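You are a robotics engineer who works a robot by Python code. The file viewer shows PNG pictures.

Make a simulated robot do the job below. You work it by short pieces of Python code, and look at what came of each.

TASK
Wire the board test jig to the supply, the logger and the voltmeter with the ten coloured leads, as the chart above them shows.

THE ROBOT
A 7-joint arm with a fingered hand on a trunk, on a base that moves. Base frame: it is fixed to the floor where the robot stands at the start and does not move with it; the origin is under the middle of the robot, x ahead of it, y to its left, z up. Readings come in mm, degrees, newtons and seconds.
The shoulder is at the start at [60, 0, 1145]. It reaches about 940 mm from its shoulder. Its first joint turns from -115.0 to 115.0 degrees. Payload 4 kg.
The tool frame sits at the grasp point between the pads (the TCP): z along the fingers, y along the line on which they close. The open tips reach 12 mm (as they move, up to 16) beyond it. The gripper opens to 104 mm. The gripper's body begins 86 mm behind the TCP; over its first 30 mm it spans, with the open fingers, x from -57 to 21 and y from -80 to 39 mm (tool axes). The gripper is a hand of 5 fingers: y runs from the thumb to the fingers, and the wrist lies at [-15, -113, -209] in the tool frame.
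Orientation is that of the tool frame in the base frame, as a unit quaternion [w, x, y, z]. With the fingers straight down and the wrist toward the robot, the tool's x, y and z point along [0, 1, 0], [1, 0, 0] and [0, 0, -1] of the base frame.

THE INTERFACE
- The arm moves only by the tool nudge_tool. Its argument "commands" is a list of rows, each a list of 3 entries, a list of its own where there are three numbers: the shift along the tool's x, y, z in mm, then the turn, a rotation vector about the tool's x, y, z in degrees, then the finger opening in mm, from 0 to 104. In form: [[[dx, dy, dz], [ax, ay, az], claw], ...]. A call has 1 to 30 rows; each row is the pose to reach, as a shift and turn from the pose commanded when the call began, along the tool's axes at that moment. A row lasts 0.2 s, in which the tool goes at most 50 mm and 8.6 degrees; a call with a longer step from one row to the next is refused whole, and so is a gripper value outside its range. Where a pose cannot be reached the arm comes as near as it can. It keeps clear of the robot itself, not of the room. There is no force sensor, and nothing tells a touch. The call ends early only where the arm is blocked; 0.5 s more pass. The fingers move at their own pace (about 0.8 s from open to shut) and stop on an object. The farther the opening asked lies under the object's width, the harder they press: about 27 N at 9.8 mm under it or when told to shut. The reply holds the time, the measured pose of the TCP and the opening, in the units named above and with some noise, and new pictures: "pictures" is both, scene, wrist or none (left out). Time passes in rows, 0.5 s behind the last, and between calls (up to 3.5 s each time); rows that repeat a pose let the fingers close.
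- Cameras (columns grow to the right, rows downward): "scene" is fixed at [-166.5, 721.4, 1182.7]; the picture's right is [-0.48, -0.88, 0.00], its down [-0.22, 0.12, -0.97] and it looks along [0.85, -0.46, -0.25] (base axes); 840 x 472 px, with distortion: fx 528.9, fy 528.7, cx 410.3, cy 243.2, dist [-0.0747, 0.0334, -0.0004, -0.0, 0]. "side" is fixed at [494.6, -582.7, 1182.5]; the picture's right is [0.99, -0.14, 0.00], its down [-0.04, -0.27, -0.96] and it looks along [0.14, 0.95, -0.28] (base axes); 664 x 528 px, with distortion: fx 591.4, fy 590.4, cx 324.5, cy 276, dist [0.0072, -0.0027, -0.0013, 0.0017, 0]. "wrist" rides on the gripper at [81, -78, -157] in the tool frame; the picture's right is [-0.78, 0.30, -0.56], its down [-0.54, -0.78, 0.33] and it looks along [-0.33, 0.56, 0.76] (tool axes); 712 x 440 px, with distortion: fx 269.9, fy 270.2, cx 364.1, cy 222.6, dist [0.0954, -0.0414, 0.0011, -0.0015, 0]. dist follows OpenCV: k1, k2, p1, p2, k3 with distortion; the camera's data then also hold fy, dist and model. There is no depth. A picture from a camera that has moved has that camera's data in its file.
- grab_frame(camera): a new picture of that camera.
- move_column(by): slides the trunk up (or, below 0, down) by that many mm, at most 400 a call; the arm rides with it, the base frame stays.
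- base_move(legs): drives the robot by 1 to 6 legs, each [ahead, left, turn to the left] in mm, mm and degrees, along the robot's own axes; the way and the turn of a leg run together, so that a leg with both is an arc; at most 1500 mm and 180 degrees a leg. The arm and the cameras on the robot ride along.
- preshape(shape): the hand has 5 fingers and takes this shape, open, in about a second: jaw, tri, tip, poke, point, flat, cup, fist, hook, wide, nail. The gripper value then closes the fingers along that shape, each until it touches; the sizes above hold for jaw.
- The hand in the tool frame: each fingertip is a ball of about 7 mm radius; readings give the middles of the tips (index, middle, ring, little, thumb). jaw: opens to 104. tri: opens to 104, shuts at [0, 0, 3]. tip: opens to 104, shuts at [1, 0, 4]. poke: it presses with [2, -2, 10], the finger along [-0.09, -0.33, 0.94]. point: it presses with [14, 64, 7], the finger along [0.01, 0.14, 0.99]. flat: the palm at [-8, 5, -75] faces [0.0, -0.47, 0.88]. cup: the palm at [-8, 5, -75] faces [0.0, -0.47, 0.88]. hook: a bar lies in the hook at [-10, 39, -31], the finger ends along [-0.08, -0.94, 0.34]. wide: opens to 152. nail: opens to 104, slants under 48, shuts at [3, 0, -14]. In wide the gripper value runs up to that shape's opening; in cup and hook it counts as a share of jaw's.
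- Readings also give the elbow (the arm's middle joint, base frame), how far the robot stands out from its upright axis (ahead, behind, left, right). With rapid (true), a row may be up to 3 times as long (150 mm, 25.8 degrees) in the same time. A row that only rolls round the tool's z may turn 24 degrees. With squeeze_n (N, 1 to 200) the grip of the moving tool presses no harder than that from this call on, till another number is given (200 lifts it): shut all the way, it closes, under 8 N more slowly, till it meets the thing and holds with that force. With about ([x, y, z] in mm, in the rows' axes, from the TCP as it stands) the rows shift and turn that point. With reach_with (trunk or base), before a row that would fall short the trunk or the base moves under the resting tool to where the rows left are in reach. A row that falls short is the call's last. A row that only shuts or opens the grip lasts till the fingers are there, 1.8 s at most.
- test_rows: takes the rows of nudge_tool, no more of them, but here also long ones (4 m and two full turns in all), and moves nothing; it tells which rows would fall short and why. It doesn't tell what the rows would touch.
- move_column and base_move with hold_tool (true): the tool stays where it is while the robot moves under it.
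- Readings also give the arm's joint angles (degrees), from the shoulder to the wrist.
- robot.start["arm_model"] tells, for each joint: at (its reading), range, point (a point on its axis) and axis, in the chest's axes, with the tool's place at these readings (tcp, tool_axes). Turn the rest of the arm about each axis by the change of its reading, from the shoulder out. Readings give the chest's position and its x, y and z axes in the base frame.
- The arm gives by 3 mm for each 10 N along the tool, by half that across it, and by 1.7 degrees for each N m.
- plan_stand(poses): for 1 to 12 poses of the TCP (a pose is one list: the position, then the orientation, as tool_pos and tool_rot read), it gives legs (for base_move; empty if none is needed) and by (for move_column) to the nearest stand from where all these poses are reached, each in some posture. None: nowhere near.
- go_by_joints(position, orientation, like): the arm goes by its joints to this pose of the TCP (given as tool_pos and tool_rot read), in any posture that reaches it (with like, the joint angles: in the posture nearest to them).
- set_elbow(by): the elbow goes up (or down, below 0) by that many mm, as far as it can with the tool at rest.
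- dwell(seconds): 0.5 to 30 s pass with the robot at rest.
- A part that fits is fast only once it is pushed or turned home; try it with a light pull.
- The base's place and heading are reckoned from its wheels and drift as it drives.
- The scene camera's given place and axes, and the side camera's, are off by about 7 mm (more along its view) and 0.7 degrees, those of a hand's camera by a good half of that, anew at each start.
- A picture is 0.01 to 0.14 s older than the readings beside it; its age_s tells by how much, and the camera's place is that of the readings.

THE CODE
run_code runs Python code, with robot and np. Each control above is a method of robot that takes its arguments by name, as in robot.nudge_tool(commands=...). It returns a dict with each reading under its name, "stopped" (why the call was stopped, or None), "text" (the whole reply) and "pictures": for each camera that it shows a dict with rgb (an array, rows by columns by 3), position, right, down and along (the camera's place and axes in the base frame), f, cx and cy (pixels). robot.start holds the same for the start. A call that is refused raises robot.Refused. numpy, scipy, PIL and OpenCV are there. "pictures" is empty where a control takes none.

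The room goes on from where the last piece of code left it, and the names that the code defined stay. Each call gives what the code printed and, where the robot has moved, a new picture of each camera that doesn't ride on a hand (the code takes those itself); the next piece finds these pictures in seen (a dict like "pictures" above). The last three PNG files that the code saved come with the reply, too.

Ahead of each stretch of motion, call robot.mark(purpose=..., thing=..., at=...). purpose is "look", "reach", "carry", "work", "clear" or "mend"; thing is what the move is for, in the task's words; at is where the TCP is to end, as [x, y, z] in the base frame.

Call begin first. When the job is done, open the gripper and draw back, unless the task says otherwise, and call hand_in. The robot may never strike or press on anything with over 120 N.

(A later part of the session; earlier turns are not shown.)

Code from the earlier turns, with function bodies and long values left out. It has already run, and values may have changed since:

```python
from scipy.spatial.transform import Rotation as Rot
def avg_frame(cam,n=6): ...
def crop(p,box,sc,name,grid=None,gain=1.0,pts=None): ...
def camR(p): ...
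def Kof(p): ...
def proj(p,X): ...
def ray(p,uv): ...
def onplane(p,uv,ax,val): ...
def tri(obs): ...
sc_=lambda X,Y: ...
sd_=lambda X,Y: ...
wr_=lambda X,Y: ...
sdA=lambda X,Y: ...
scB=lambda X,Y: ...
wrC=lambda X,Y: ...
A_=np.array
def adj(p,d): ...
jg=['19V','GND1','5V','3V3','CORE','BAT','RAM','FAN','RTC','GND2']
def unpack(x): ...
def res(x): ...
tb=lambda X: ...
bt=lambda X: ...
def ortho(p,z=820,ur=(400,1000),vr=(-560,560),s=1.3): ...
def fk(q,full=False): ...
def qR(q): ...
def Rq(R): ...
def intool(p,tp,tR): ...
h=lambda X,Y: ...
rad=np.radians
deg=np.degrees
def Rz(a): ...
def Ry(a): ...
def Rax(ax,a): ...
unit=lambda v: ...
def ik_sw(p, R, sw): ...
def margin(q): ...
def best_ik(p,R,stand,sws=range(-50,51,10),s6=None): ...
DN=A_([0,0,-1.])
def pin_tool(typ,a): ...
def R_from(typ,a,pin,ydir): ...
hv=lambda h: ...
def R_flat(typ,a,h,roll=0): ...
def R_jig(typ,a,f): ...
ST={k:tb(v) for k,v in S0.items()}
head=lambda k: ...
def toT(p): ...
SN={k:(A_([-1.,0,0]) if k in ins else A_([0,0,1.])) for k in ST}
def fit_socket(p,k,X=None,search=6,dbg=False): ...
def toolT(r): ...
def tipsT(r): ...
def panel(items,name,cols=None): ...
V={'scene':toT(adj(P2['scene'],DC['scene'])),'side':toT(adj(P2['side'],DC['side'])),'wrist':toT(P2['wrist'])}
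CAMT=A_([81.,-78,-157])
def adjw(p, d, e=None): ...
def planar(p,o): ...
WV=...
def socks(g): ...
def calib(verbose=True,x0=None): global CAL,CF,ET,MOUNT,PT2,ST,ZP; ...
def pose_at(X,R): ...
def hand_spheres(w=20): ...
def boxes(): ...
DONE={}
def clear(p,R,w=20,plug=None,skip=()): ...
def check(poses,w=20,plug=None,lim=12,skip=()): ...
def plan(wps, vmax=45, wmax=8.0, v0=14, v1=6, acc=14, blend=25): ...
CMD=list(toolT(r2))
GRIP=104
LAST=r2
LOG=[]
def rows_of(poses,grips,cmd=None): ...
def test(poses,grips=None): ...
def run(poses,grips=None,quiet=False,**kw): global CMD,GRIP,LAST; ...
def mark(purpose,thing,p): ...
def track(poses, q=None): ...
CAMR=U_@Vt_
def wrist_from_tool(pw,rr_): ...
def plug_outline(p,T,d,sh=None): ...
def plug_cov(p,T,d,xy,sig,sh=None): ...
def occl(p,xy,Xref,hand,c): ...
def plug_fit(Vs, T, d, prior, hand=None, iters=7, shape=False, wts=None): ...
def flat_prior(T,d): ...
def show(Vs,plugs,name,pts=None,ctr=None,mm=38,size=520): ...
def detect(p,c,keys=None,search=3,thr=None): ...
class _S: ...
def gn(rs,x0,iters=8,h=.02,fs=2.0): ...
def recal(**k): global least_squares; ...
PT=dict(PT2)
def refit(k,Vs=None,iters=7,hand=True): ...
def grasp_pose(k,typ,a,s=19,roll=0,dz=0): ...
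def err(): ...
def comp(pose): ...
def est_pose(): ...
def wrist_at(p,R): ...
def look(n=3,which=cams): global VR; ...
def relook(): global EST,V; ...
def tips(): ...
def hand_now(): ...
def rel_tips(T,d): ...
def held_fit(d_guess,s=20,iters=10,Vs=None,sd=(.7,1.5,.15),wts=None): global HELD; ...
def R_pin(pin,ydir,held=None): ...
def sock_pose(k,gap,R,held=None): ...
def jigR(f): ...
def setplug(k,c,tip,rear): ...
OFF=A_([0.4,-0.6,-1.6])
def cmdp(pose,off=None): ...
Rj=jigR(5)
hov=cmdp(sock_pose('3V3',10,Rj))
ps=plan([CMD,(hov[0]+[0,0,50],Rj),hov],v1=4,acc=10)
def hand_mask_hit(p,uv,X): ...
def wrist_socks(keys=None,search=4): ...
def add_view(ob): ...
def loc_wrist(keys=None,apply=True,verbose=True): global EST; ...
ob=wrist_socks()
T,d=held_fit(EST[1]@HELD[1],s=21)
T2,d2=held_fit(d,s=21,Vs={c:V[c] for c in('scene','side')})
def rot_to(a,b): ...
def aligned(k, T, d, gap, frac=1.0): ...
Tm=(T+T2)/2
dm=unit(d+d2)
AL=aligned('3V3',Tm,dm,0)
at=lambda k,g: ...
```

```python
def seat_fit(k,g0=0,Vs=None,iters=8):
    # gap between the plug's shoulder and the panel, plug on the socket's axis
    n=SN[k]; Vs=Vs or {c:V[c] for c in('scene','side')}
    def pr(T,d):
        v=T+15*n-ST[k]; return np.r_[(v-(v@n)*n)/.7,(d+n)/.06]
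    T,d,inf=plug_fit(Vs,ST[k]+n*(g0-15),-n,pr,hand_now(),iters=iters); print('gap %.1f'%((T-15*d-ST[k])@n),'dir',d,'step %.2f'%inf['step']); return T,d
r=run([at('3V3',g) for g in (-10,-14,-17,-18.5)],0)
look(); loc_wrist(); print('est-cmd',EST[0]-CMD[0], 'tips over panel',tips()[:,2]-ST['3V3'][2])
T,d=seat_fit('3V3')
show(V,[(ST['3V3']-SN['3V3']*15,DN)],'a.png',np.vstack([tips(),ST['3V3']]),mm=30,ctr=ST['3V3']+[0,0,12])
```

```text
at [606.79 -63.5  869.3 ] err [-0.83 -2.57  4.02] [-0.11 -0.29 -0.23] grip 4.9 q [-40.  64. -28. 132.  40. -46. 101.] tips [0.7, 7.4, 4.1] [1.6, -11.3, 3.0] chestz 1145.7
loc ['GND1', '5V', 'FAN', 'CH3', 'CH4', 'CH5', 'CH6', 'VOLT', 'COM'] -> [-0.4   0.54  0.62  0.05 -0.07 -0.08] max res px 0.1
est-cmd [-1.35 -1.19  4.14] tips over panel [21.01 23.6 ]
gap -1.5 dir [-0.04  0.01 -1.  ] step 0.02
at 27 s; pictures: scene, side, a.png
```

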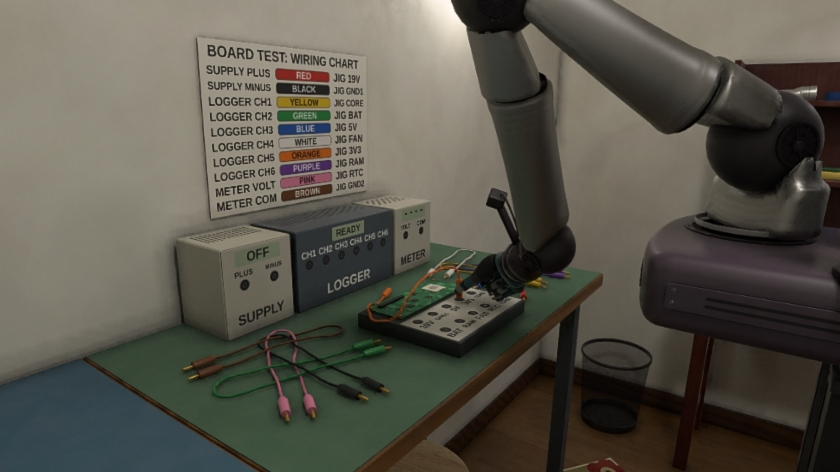

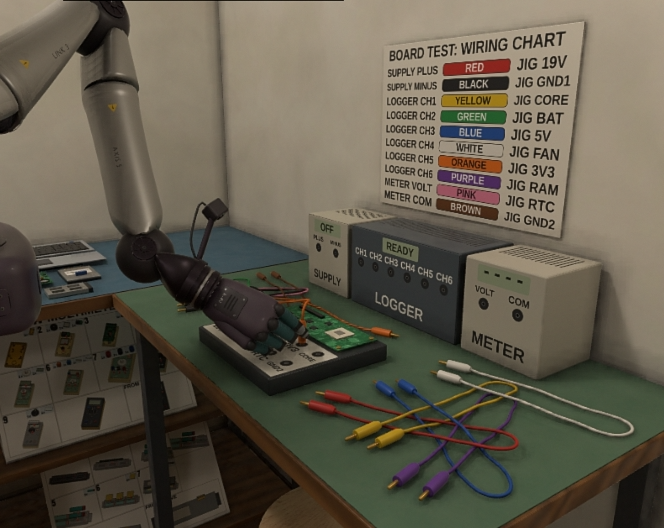

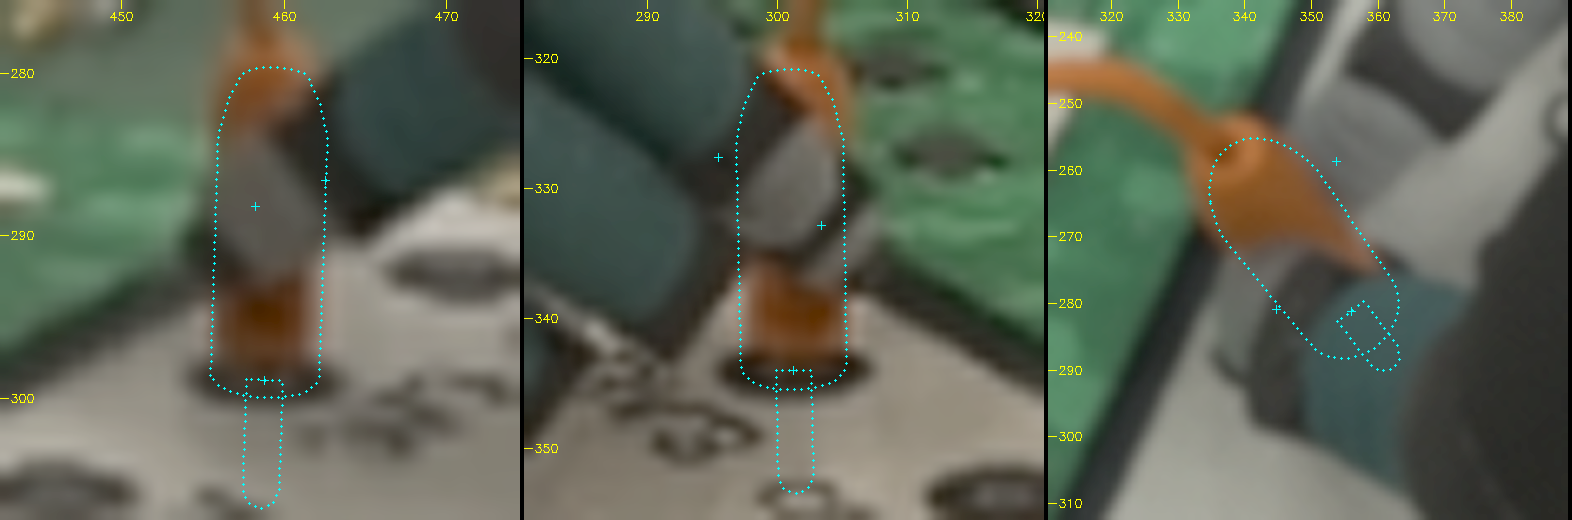

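```python
print(LAST['text']); print(clear(*EST,5))
look(8); loc_wrist()
panel([(V['side'],(278,330),(45,32),10),(V['scene'],(478,285),(40,32),10)],'a.png')
panel([(V['side'],(301,333),(14,18),20),(V['scene'],(459,289),(14,18),20)],'b.png')
T,d=held_fit(DN,s=21,sd=(2,3,.1)); print(T-15*d-ST['3V3'])
```

```text
clock: 27.2
tool_pos: [573.3, 208.7, 869.3]
tool_rot: [-0.144, 0.868, 0.224, 0.418]
grip_width: 4.9
shape: tip
fingertips: [[0.7, 7.4, 4.1], [-8.0, -1.8, -58.6], [-25.7, -3.6, -65.6], [-37.3, -4.8, -70.0], [1.6, -11.3, 3.0]]
joint angles: [-39.8, 63.9, -28.5, 132.3, 39.6, -46.3, 101.2]
elbow: [302.2, 362.3, 1300.7]
joints allow a turn about the tool's z of: [290.0, -70.0]
trunk travel left (down, up): [-725.0, 265.0]
robot x, y, heading: [117.3, 51.2, 25.4]
stands out: [496.0, 276.0, 282.0, 276.0]
chest position: [114.8, 52.6, 1145.7]
chest axes: [[0.9035, 0.4286, -0.0003], [-0.4286, 0.9035, -0.0013], [-0.0003, 0.0013, 1.0]]
{('jig', 'lit'): np.float64(6.53605894732334), ('jig', 'ring'): np.float64(12.450289340068935), ('jig', 'index'): np.float64(14.923594848030348), ('jig', 'thumb'): np.float64(15.00618207486816), ('jig', 'mid'): np.float64(23.119513573846575)}
loc ['GND1', '5V', 'FAN', 'CH3', 'CH4', 'CH5', 'CH6', 'VOLT', 'COM'] -> [-0.41  0.54  0.62  0.05 -0.07 -0.08] max res px 0.1
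tip [610.12 -57.98 830.18] dir [-0.16  0.1  -0.98] in hand [-28.66  -1.27  27.37] [-0.87 -0.05  0.49] pitch 29.1 yaw -3.1 step 0.00 [0.17 0.18 0.28 0.39 0.39]
  tip s 22.4 [-5.42 -7.17  0.1 ] 9.0
  tip s 22.7 [-7.33 11.35  2.37] 13.7
[ 0.19  0.52 -1.07]
at 27 s; pictures: a.png, b.png
```

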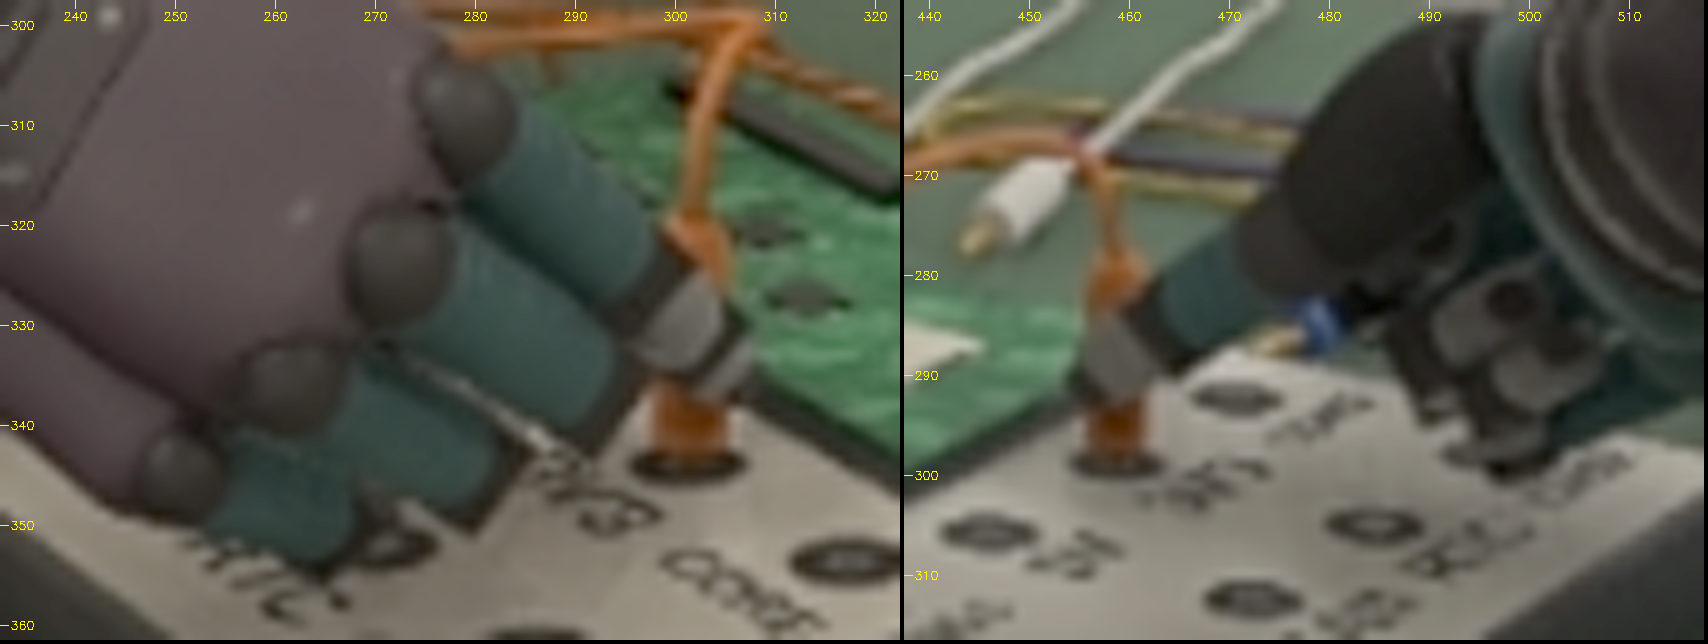

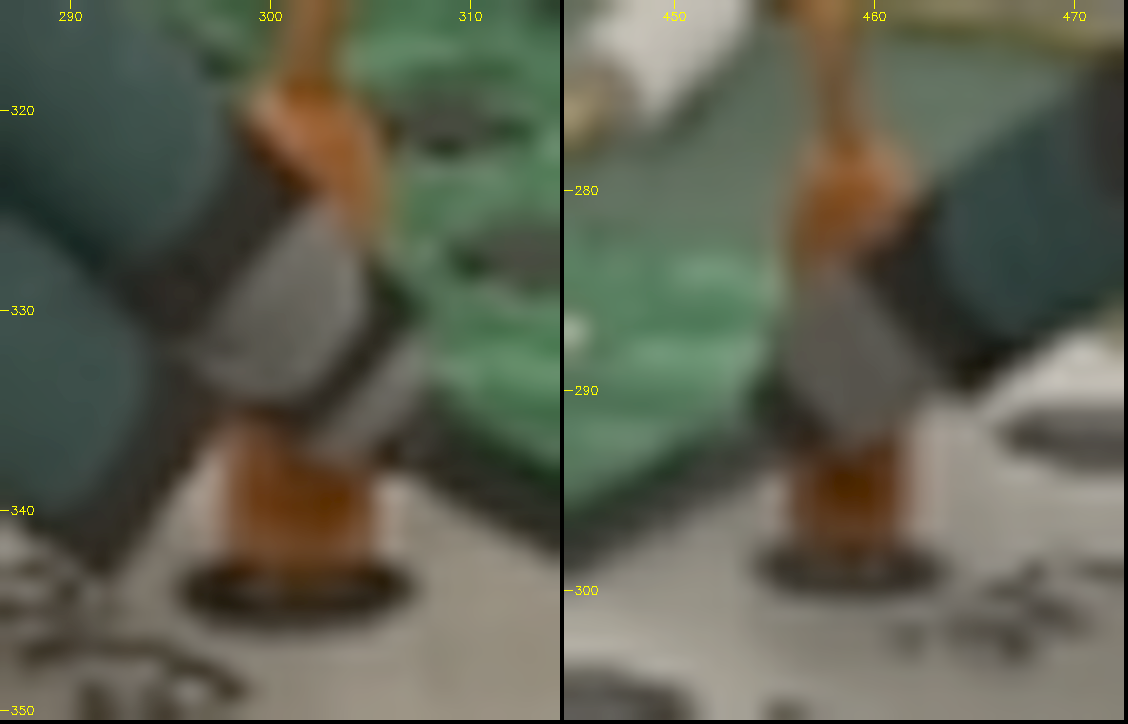

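```python
print(tips()-ST['3V3'])
for c,R_,rr_ in LOG[-3:]:
    p,R=toolT(rr_); print('cmd',c-ST['3V3'],'read',p-ST['3V3'],'tips',(p+A_(rr_['fingertips'])[[0,4]]@R.T-ST['3V3']).ravel())
show(V,[(ST['3V3']-SN['3V3']*12,DN)],'a.png',np.vstack([tips(),ST['3V3']]),mm=30,ctr=ST['3V3']+[0,0,16])
```

```text
[[-1.74 -8.99 21.02]
 [-3.6   9.5  23.61]]
cmd [-4.18 -0.58 49.77] read [-3.04 -0.28 50.22] tips [ 2.2  -9.83 47.13 -2.32 12.3  47.95]
cmd [-4.64 -0.87 31.79] read [-3.76 -0.16 32.22] tips [ 2.31 -8.9  30.8  -3.09 12.34 29.52]
cmd [-4.64 -0.87 19.29] read [-5.47 -3.44 23.32] tips [ -1.21 -10.37  20.91  -3.06   8.11  23.46]
at 27 s; pictures: a.png
```

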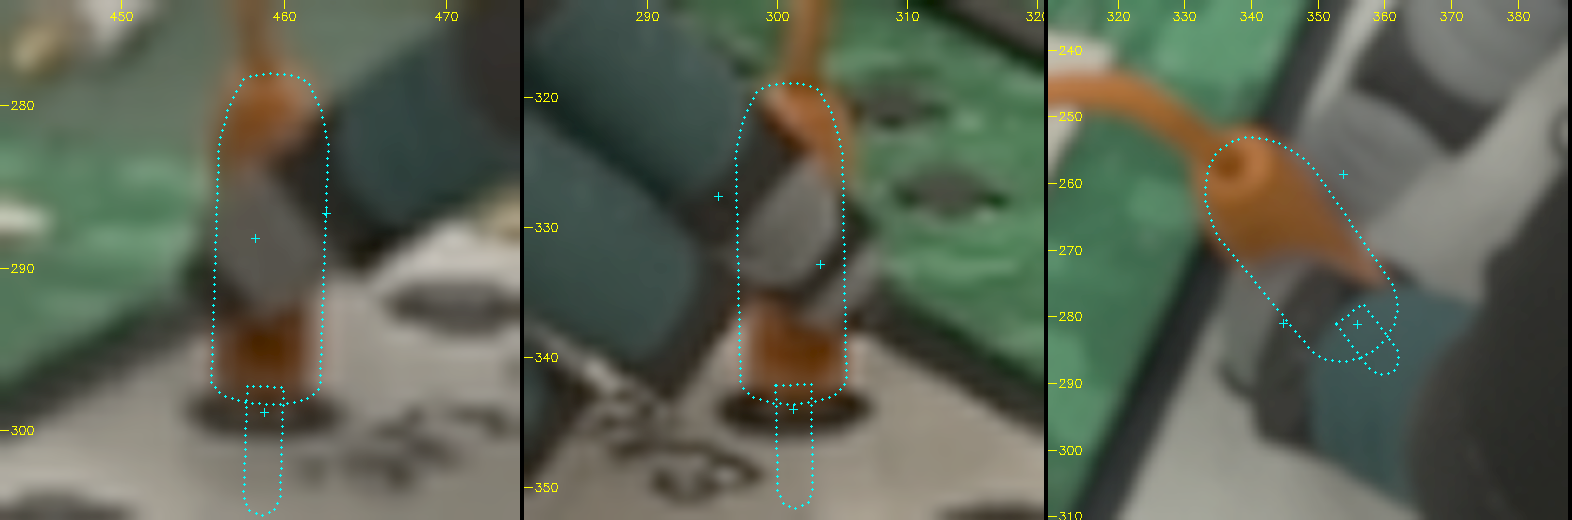

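```python
mark('mend','orange lead',at('3V3',-12)[0])
c0=CMD[0].copy()
r=run([(c0+[0.5,0,4],CMD[1]),(c0+[0.5,0,4],CMD[1]),(c0+[3.5,0.3,6],CMD[1])],[0,17,17])
look(6); loc_wrist(); print('est-cmd',EST[0]-CMD[0], 'tips',tips()-ST['3V3'])
show(V,[(ST['3V3']-SN['3V3']*12,DN)],'a.png',np.vstack([tips(),ST['3V3']]),mm=30,ctr=ST['3V3']+[0,0,16])
```

```text
at [612.64 -62.23 870.8 ] err [ 1.52 -1.61 -0.48] [ 0.01  0.04 -0.05] grip 15.3 q [-40.  63. -29. 132.  39. -45. 100.] tips [-0.1, 15.2, 5.3] [0.2, -17.0, 3.1] chestz 1146.3
loc ['5V', 'FAN', 'CH2', 'CH3', 'CH4', 'CH5', 'CH6', 'VOLT', 'COM'] -> [-0.56  0.47  0.02 -0.01  0.   -0.08] max res px 0.1
est-cmd [ 0.91 -0.71 -0.4 ] tips [[  5.14 -15.83  20.58]
 [  0.89  15.95  24.26]]
at 29 s; pictures: scene, side, a.png
```

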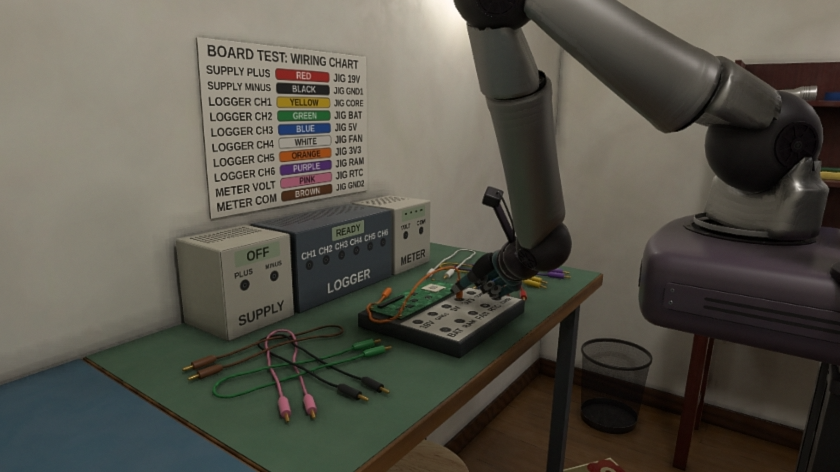

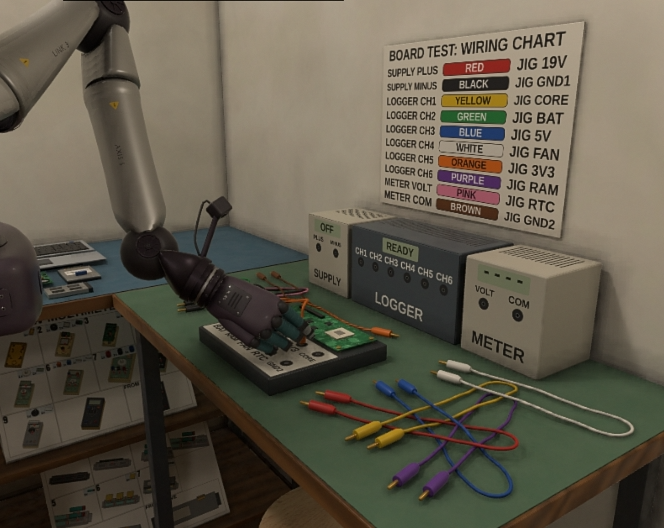

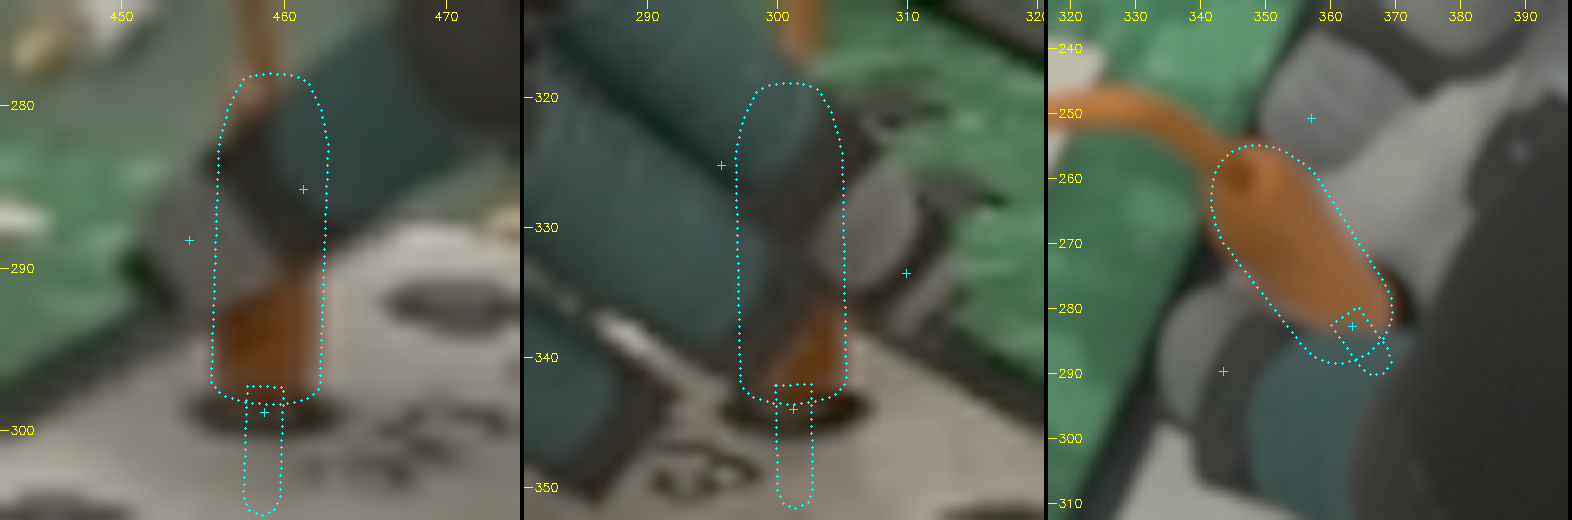

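```python
c0=CMD[0]+[-1,0,1.5]; R_=CMD[1]
mark('work','orange lead',c0-[0,0,4])
r=run([(c0,R_),(c0,R_)],[17,0],squeeze_n=20)
look(2); loc_wrist(); print('est-cmd',EST[0]-CMD[0], 'tips',tips()-ST['3V3'])
r=run([(c0+[.25*z,0,-z],R_) for z in (3,6,8.5)],0)
look(6); loc_wrist(); print('est-cmd',EST[0]-CMD[0], 'tips',tips()-ST['3V3'])
show(V,[(ST['3V3']-SN['3V3']*15,DN)],'a.png',np.vstack([tips(),ST['3V3']]),mm=30,ctr=ST['3V3']+[0,0,16])
```

```text
at [611.92 -61.88 872.1 ] err [ 1.8  -1.25 -0.68] [ 0.16  0.07 -0.13] grip 5.6 q [-40.  63. -29. 132.  39. -45. 100.] tips [2.5, 9.7, 3.4] [0.4, -12.7, 3.4] chestz 1146.3
loc ['5V', 'FAN', 'CH2', 'CH3', 'CH4', 'CH5', 'CH6', 'VOLT', 'COM'] -> [-0.39  0.59  0.67 -0.01 -0.04 -0.01] max res px 0.1
est-cmd [ 0.97 -0.7  -0.77] tips [[  3.85 -10.55  25.27]
 [  0.67  11.72  25.09]]
at [612.78 -62.86 866.6 ] err [ 0.53 -2.23  2.32] [-0.1  -0.24 -0.25] grip 5.6 q [-39.  64. -28. 131.  40. -46. 100.] tips [2.0, 7.5, 4.2] [2.0, -11.6, 2.9] chestz 1146.3
loc ['5V', 'FAN', 'CH3', 'CH4', 'CH5', 'CH6', 'VOLT', 'COM'] -> [-0.07  0.86  0.87 -0.01 -0.08 -0.07] max res px 0.1
est-cmd [ 0.3  -1.44  3.23] tips [[ 5.43 -9.03 20.07]
 [ 2.84  9.83 22.08]]
at 32 s; pictures: scene, side, a.png
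```

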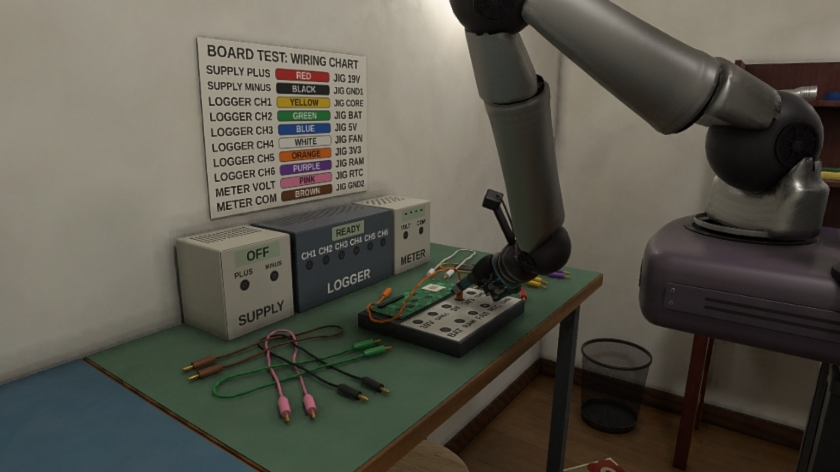

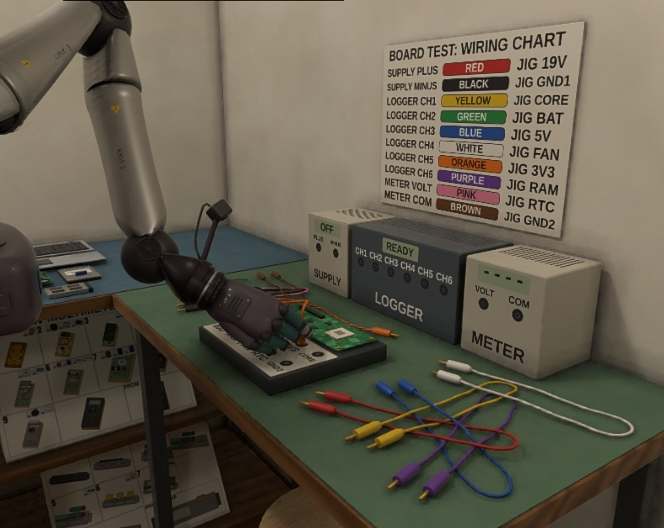

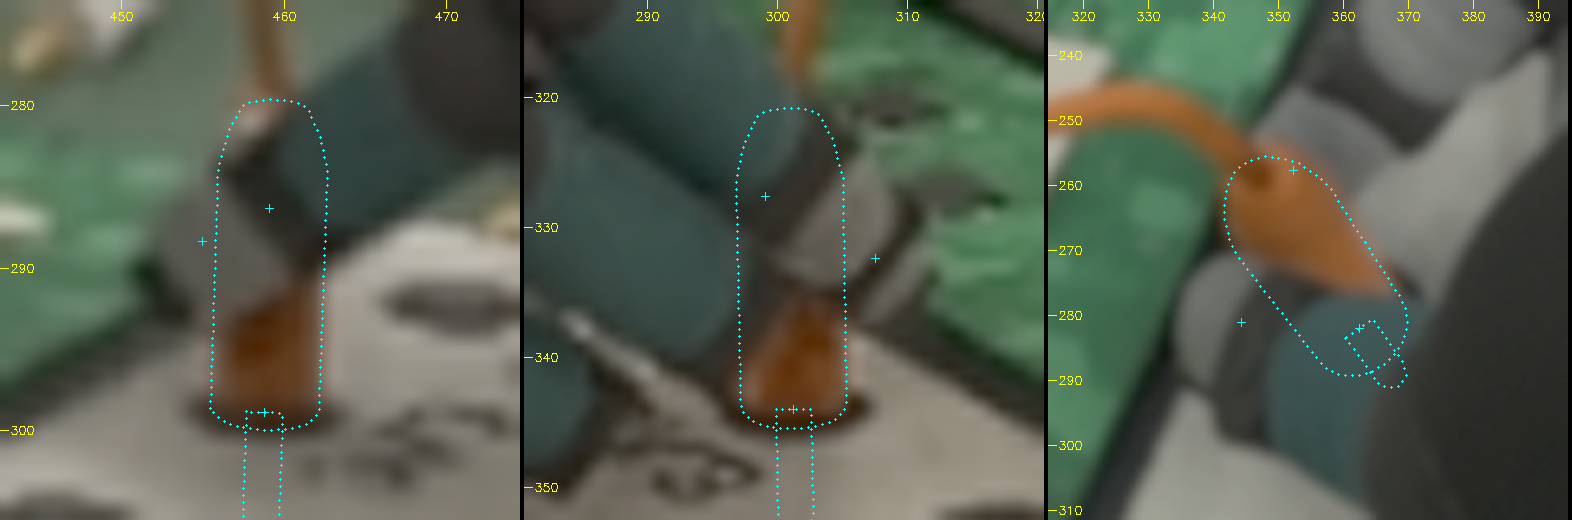

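```python
Vhome={c:dict(V[c]) for c in V}
c0=CMD[0].copy()
r=run([(c0+[-.25*z,0,z],R_) for z in (4,7)],0)
look(6); loc_wrist(); print('est-cmd',EST[0]-CMD[0], 'tips',tips()-ST['3V3'])
panel([(Vx[c],proj(V[c],ST['3V3']+[0,0,10])[0],(10,14),19) for c in('side','scene') for Vx in (Vhome,V)],'a.png')
```

```text
at [610.21 -60.83 868.6 ] err [-0.29 -0.2  -2.68] [ 0.04 -0.06 -0.17] grip 5.7 q [-40.  63. -29. 132.  40. -46. 100.] tips [0.7, 8.6, 3.9] [-0.3, -12.2, 2.9] chestz 1145.2
loc ['GND1', '5V', 'FAN', 'CH3', 'CH4', 'CH5', 'CH6', 'VOLT', 'COM'] -> [-0.04 -0.1   0.02  0.01  0.06 -0.03] max res px 0.2
est-cmd [ 0.75 -0.29 -2.1 ] tips [[ 3.2  -8.99 20.79]
 [ 0.04 11.58 21.97]]
at 33 s; pictures: scene, side, a.png
```

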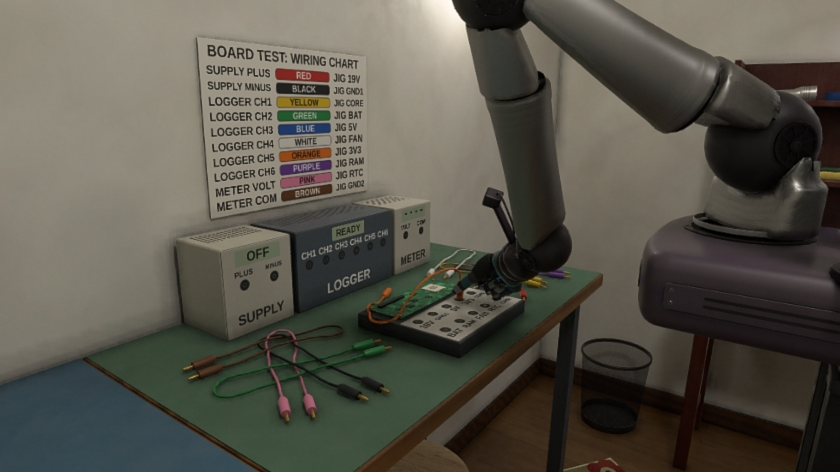

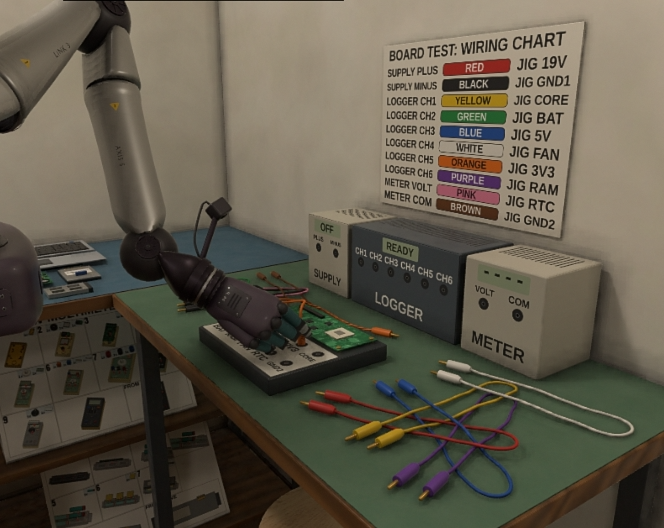

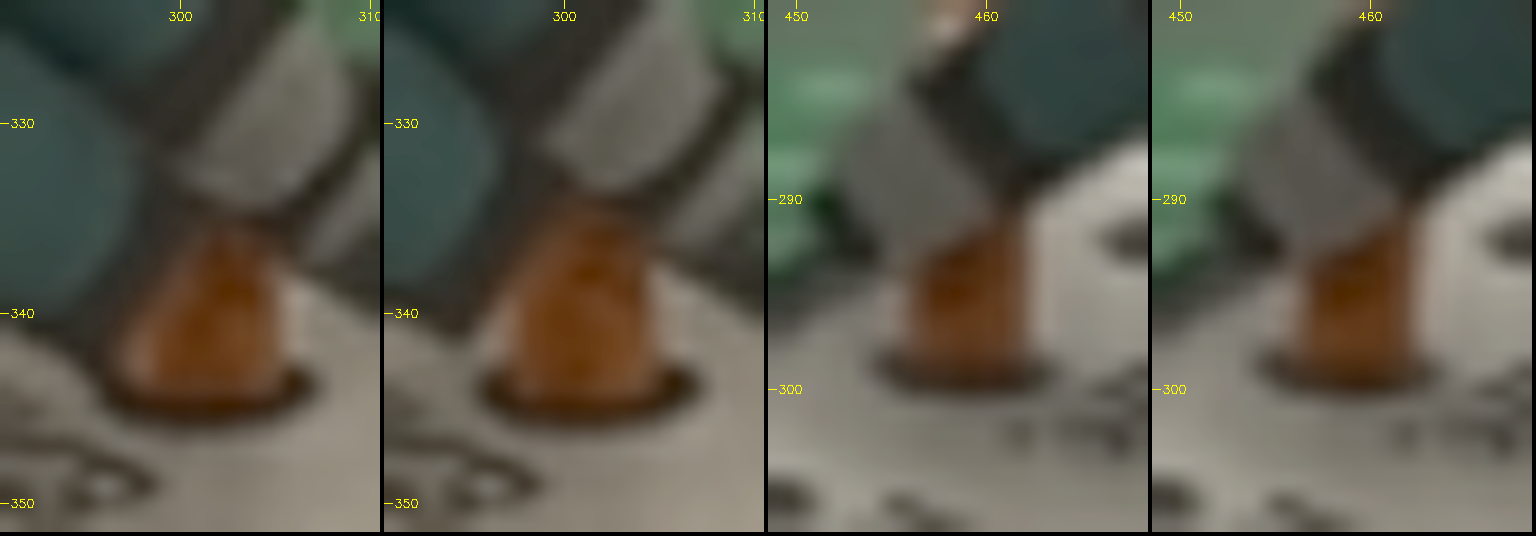

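```python
DONE['3V3']='orange'
def blendR(Ra,Rb,t): return (Rot.from_rotvec(Rot.from_matrix(Rb@Ra.T).as_rotvec()*t)*Rot.from_matrix(Ra)).as_matrix()
def grasp_pose(k,typ,a,s=21,roll=1.5,dz=0,dh=0):
    T,Rr=PT[k]; d=unit(T-Rr); X=T-d*(15+s); X[2]=ZP-.3+dz
    R=R_flat(typ,a,deg(np.arctan2(d[1],d[0]))+dh); Rr_=Rax(d,roll)@R
    if ((Rr_-R)@[0,-14,3])[2]*roll>0: Rr_=Rax(d,-roll)@R
    return pose_at(X,Rr_)
pl=lambda k:(PT[k][0],unit(PT[k][0]-PT[k][1]))
refit('orange1')
gp=grasp_pose('orange1','B',44); hp=cmdp((gp[0]+[0,0,28],gp[1]))
back=(CMD[0]-CMD[1][:,2]*22+[0,0,14],CMD[1])
up=(back[0]+[5,0,75],blendR(CMD[1],gp[1],.2)); over=(hp[0]+[-25,0,75],gp[1])
ps=plan([CMD,back,up,over,hp],v0=8,acc=12); print(len(ps),check(ps+[gp],20,lim=20)); print(test(ps+[gp])[:50]); print(track(ps)[::4].round())
panel([(V['scene'],(410,290),(70,40),6),(V['side'],(330,315),(80,40),6)],'a.png')
```

```text
orange1 [784.95 -81.69 825.62] moved [-8.41 -5.71 -0.75] head -66.1 step 0.06 [0.13 0.09 0.1  0.21 0.1 ]
23 {('table', 'thumb'): (-1.2, 23), ('table', 'index'): (-0.5, 23), ('3V3', 'thumb'): (3.7, 0), ('3V3', 'index'): (4.5, 0), ('jig', 'thumb'): (6.1, 23), ('pcb', 'thumb'): (6.5, 23), ('jig', 'lit'): (15.3, 0), ('pcb', 'cam'): (17.1, 23)}
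every row is in reach
fingertips at the last pose,
[[-40.  62. -29. 133.  39. -46. 100.]
 [-48.  45. -43. 141.  32. -40.  75.]
 [-54.  50. -54. 135.  17. -34.  59.]
 [-55.  58. -60. 127.   1. -31.  48.]
 [-51.  60. -58. 117.  -9. -27.  26.]
 [-47.  73. -55. 105. -13. -25.  17.]]
at 33 s; pictures: scene, side, a.png
```

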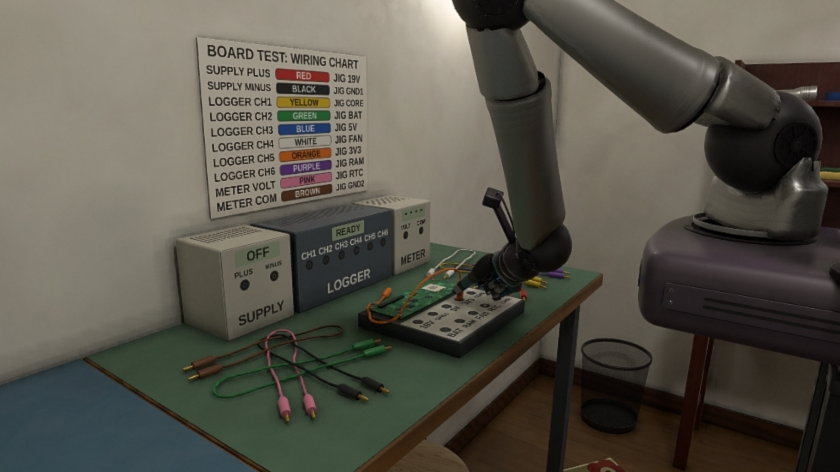

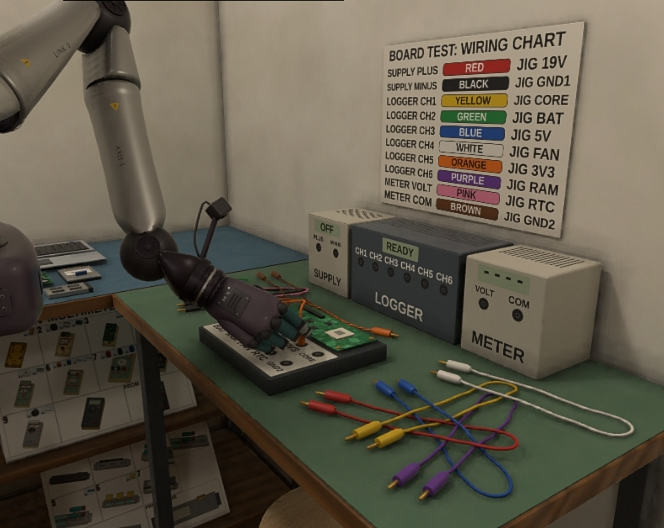

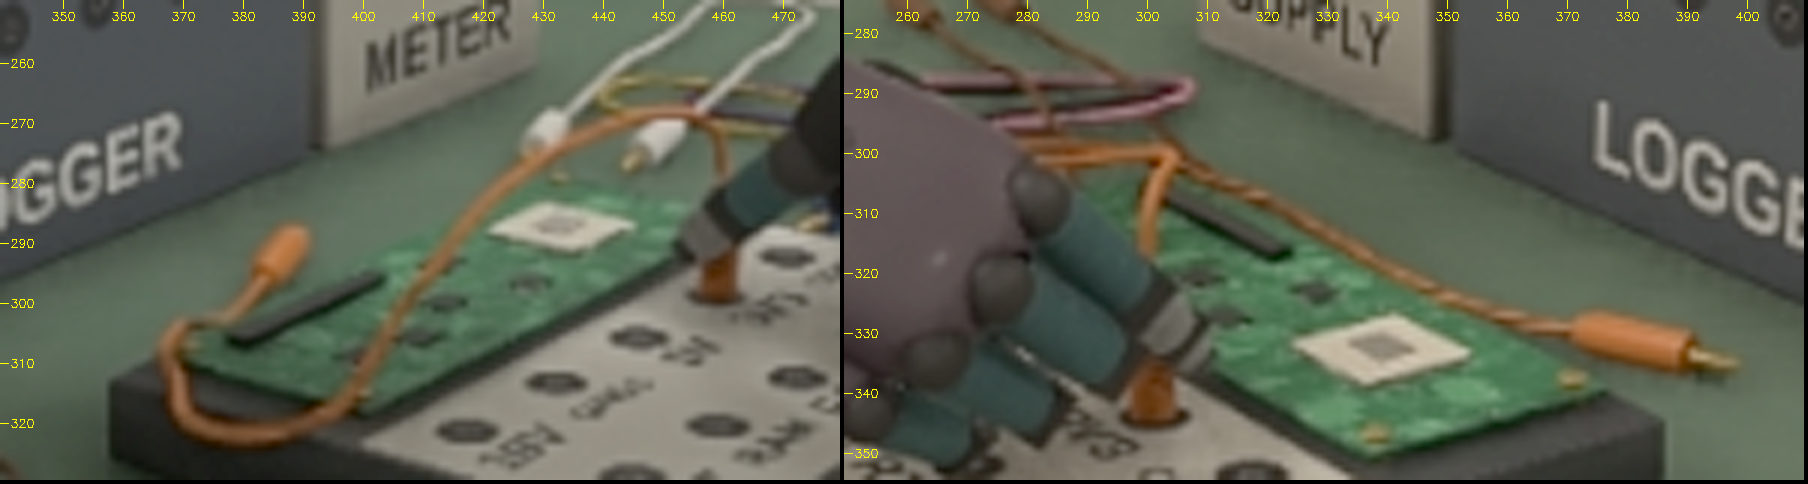

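```python
gp=grasp_pose('orange1','B',42); hp=cmdp((gp[0]+[0,0,28],gp[1]))
over=(hp[0]+[-25,0,75],gp[1])
mark('clear','orange lead',back[0]); r=run([CMD],20,quiet=True)
ps=plan([CMD,back,up,over,hp],v0=8,acc=12); print(check(ps+[gp],20,lim=15))
mark('reach','orange lead',gp[0]); r=run(ps,20)
look(); ob=loc_wrist(); print('est-cmd',EST[0]-CMD[0]); T,d=refit('orange1')
show(V,[(T,d)],'a.png',tips(),mm=40,size=420)
show({c:V[c] for c in('scene','side')},[(ST['3V3']-SN['3V3']*15,DN)],'b.png',mm=30,size=420,ctr=ST['3V3']+[0,0,16])
```

```text
{('table', 'thumb'): (-1.2, 23), ('table', 'index'): (-0.5, 23), ('3V3', 'thumb'): (3.7, 0), ('3V3', 'index'): (4.5, 0), ('jig', 'thumb'): (7.4, 23), ('pcb', 'thumb'): (8.0, 23)}
at [770.03 -45.81 857.8 ] err [ 0.45  0.34 -0.36] [ 0.13 -0.02 -0.06] grip 20.6 q [-47.  78. -57. 102. -18. -27.  28.] tips [-0.1, 17.2, 3.9] [0.0, -18.0, 2.8] chestz 1144.5
loc ['CH1', 'CH2', 'VOLT', 'COM'] -> [-1.19 -0.33 -0.64 -0.01 -0.   -0.03] max res px 0.1
est-cmd [-0.71 -0.06 -1.09]
orange1 [784.58 -81.41 825.78] moved [-0.37  0.28  0.16] head -66.7 step 0.0 [0.15 0.15 0.1  0.16 0.09]
at 40 s; pictures: scene, side, a.png, b.png
```

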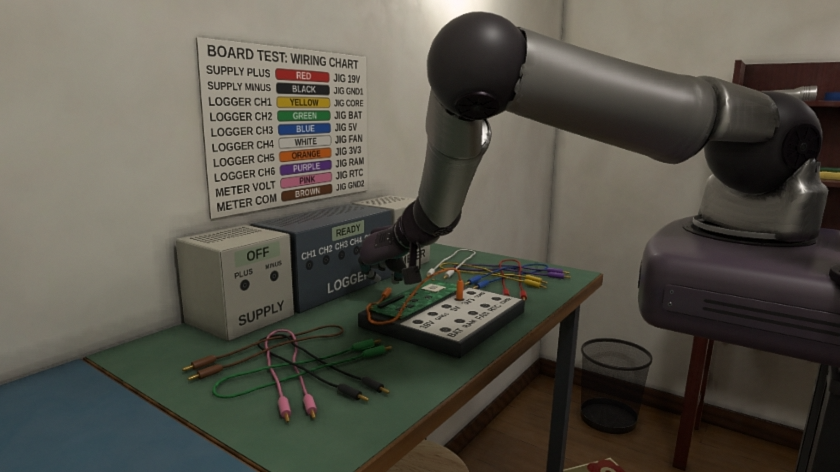

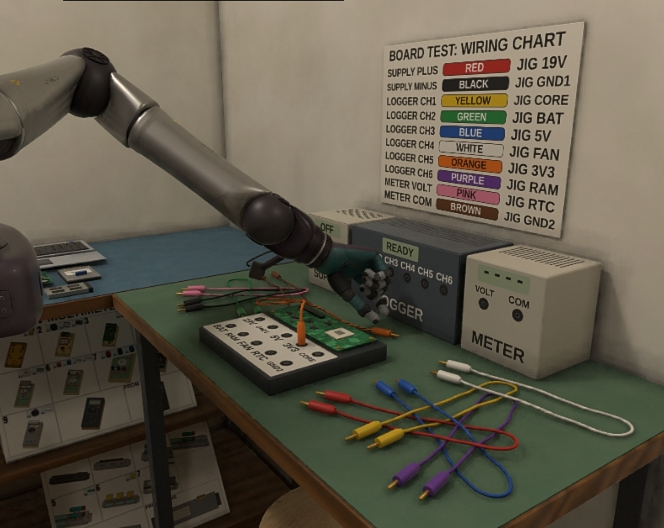

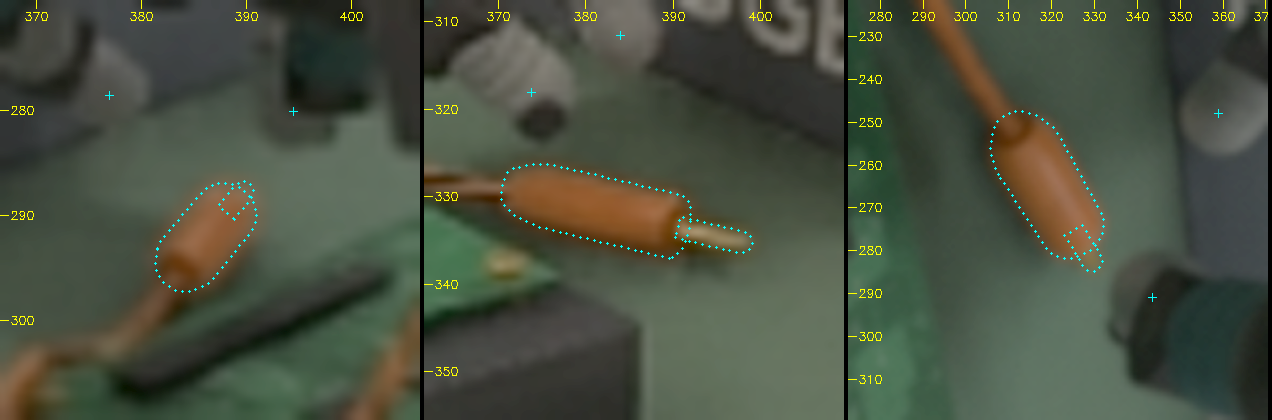

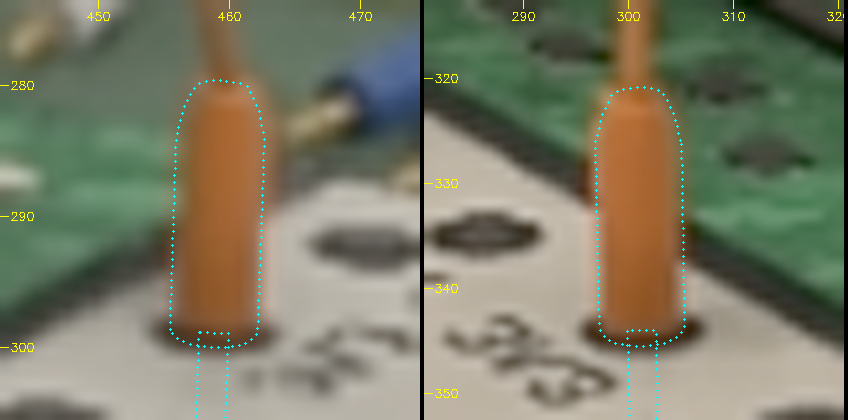

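```python
def grab(k,typ,a,thing,sq=6,**kw):
    global OFF,HELD
    OFF=.7*(EST[0]-CMD[0])+.3*OFF
    gp=grasp_pose(k,typ,a,**kw); g=cmdp(gp); mark('reach',thing,gp[0])
    ps=plan([CMD,(g[0]+[0,0,15],g[1]),g],vmax=14,v0=8,v1=3,acc=5,blend=4)
    r=run(ps+[g],[GRIP]*len(ps)+[0],squeeze_n=sq)
    look(1); ft=tips(); T,d=pl(k); print('tips z',ft[:,2]-ZP,'span',np.linalg.norm(ft[0]-ft[1]).round(1),'est-cmd',EST[0]-CMD[0])
    m=A_(r['fingertips'])[[0,4]].mean(0); dt=d@EST[1]; dt[1]=0; dt=unit(dt); HELD=(m+DN@EST[1]*1.5+dt*(15+kw.get('s',21)),dt)
    return 20<np.linalg.norm(ft[0]-ft[1])<27 and abs(ft[0,2]-ft[1,2])<3.5 and ft[:,2].mean()-ZP<3.2
def insR(roll=0): return R_pin(A_([1.,0,0]),Rax([1,0,0],roll)@A_([0,-1. if HELD[1][0]>0 else 1.,0]))
def lift_rows(zs=(5,12,21)): return [(CMD[0]+[0,0,z],CMD[1]) for z in zs]
def at_socket(k,s=21,ctrgap=12,n=4,name='a.png'):
    global OFF
    look(n); loc_wrist(); print('est-cmd',EST[0]-CMD[0]); OFF=EST[0]-CMD[0]
    T,d=held_fit(EST[1]@HELD[1],s=s); 
    T,d=held_fit(d,s=s,iters=6); print('tip-socket',T-ST[k],'angle %.1f'%deg(np.arccos(-d@SN[k])))
    show(V,[(T,d)],name,np.vstack([tips(),ST[k]]),mm=34,ctr=T-d*14,size=500); return T,d
ok=grab('orange1','B',42,'orange lead'); print(ok)
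if ok:
    Ri=insR(); hov=cmdp(sock_pose('CH5',12,Ri)); L=lift_rows()
    ps=L+plan([L[-1],(L[-1][0]+[-3,0,45],blendR(CMD[1],Ri,.25)),(hov[0]+[-22,0,0],Ri),hov],v0=14,v1=4,acc=10); print(len(ps),check(ps[2:],6,HELD,15)); t=test(ps); print(t[:40])
    if t.startswith('every'):
        mark('carry','orange lead',sock_pose('CH5',-15,Ri)[0]); r=run(ps,0); T,d=at_socket('CH5')
```

```text
at [770.79 -45.85 832.5 ] err [0.46 0.26 2.7 ] [ 0.04 -0.19 -0.01] grip 7.3 q [-47.  82. -57. 100. -14. -27.  28.] tips [1.3, 10.3, 4.9] [0.3, -13.0, 2.1] chestz 1144.5
tips z [0.9  2.98] span 23.5 est-cmd [1.13 0.79 1.92]
True
16 {('instr', 'pin'): (11.9, 13)}
every row is in reach
fingertips at the 
at [787.6  -79.62 910.4 ] err [ 0.94 -0.27  0.06] [ 0.   -0.29 -0.09] grip 7.2 q [-18.  80. -66.  87. -53. -94.   1.] tips [0.3, 9.0, 3.8] [0.2, -14.0, 3.5] chestz 1144.7
loc ['PLUS', 'MINUS', 'CH1', 'CH6'] -> [-1.36 -0.12 -0.7   0.11  0.02  0.09] max res px 0.1
est-cmd [-0.58 -1.03 -1.34]
tip [826.22 -81.72 905.86] dir [1.   0.01 0.03] in hand [-27.04  -1.38  29.84] [-0.75  0.01  0.67] pitch 41.7 yaw 0.5 step 0.00 [0.59 0.38 0.25 0.62 0.26]
  tip s 22.6 [-0.14 10.73  1.26] 10.8
  tip s 23.0 [  0.08 -12.27   1.5 ] 12.4
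tip [826.21 -81.71 905.86] dir [1.   0.01 0.03] in hand [-27.04  -1.37  29.83] [-0.75  0.01  0.67] pitch 41.7 yaw 0.5 step 0.04 [0.59 0.38 0.25 0.62 0.26]
  tip s 22.6 [-0.14 10.72  1.26] 10.8
  tip s 23.0 [  0.08 -12.28   1.5 ] 12.4
tip-socket [-9.91 -0.75  1.36] angle 1.7
at 45 s; pictures: scene, side, a.png
```

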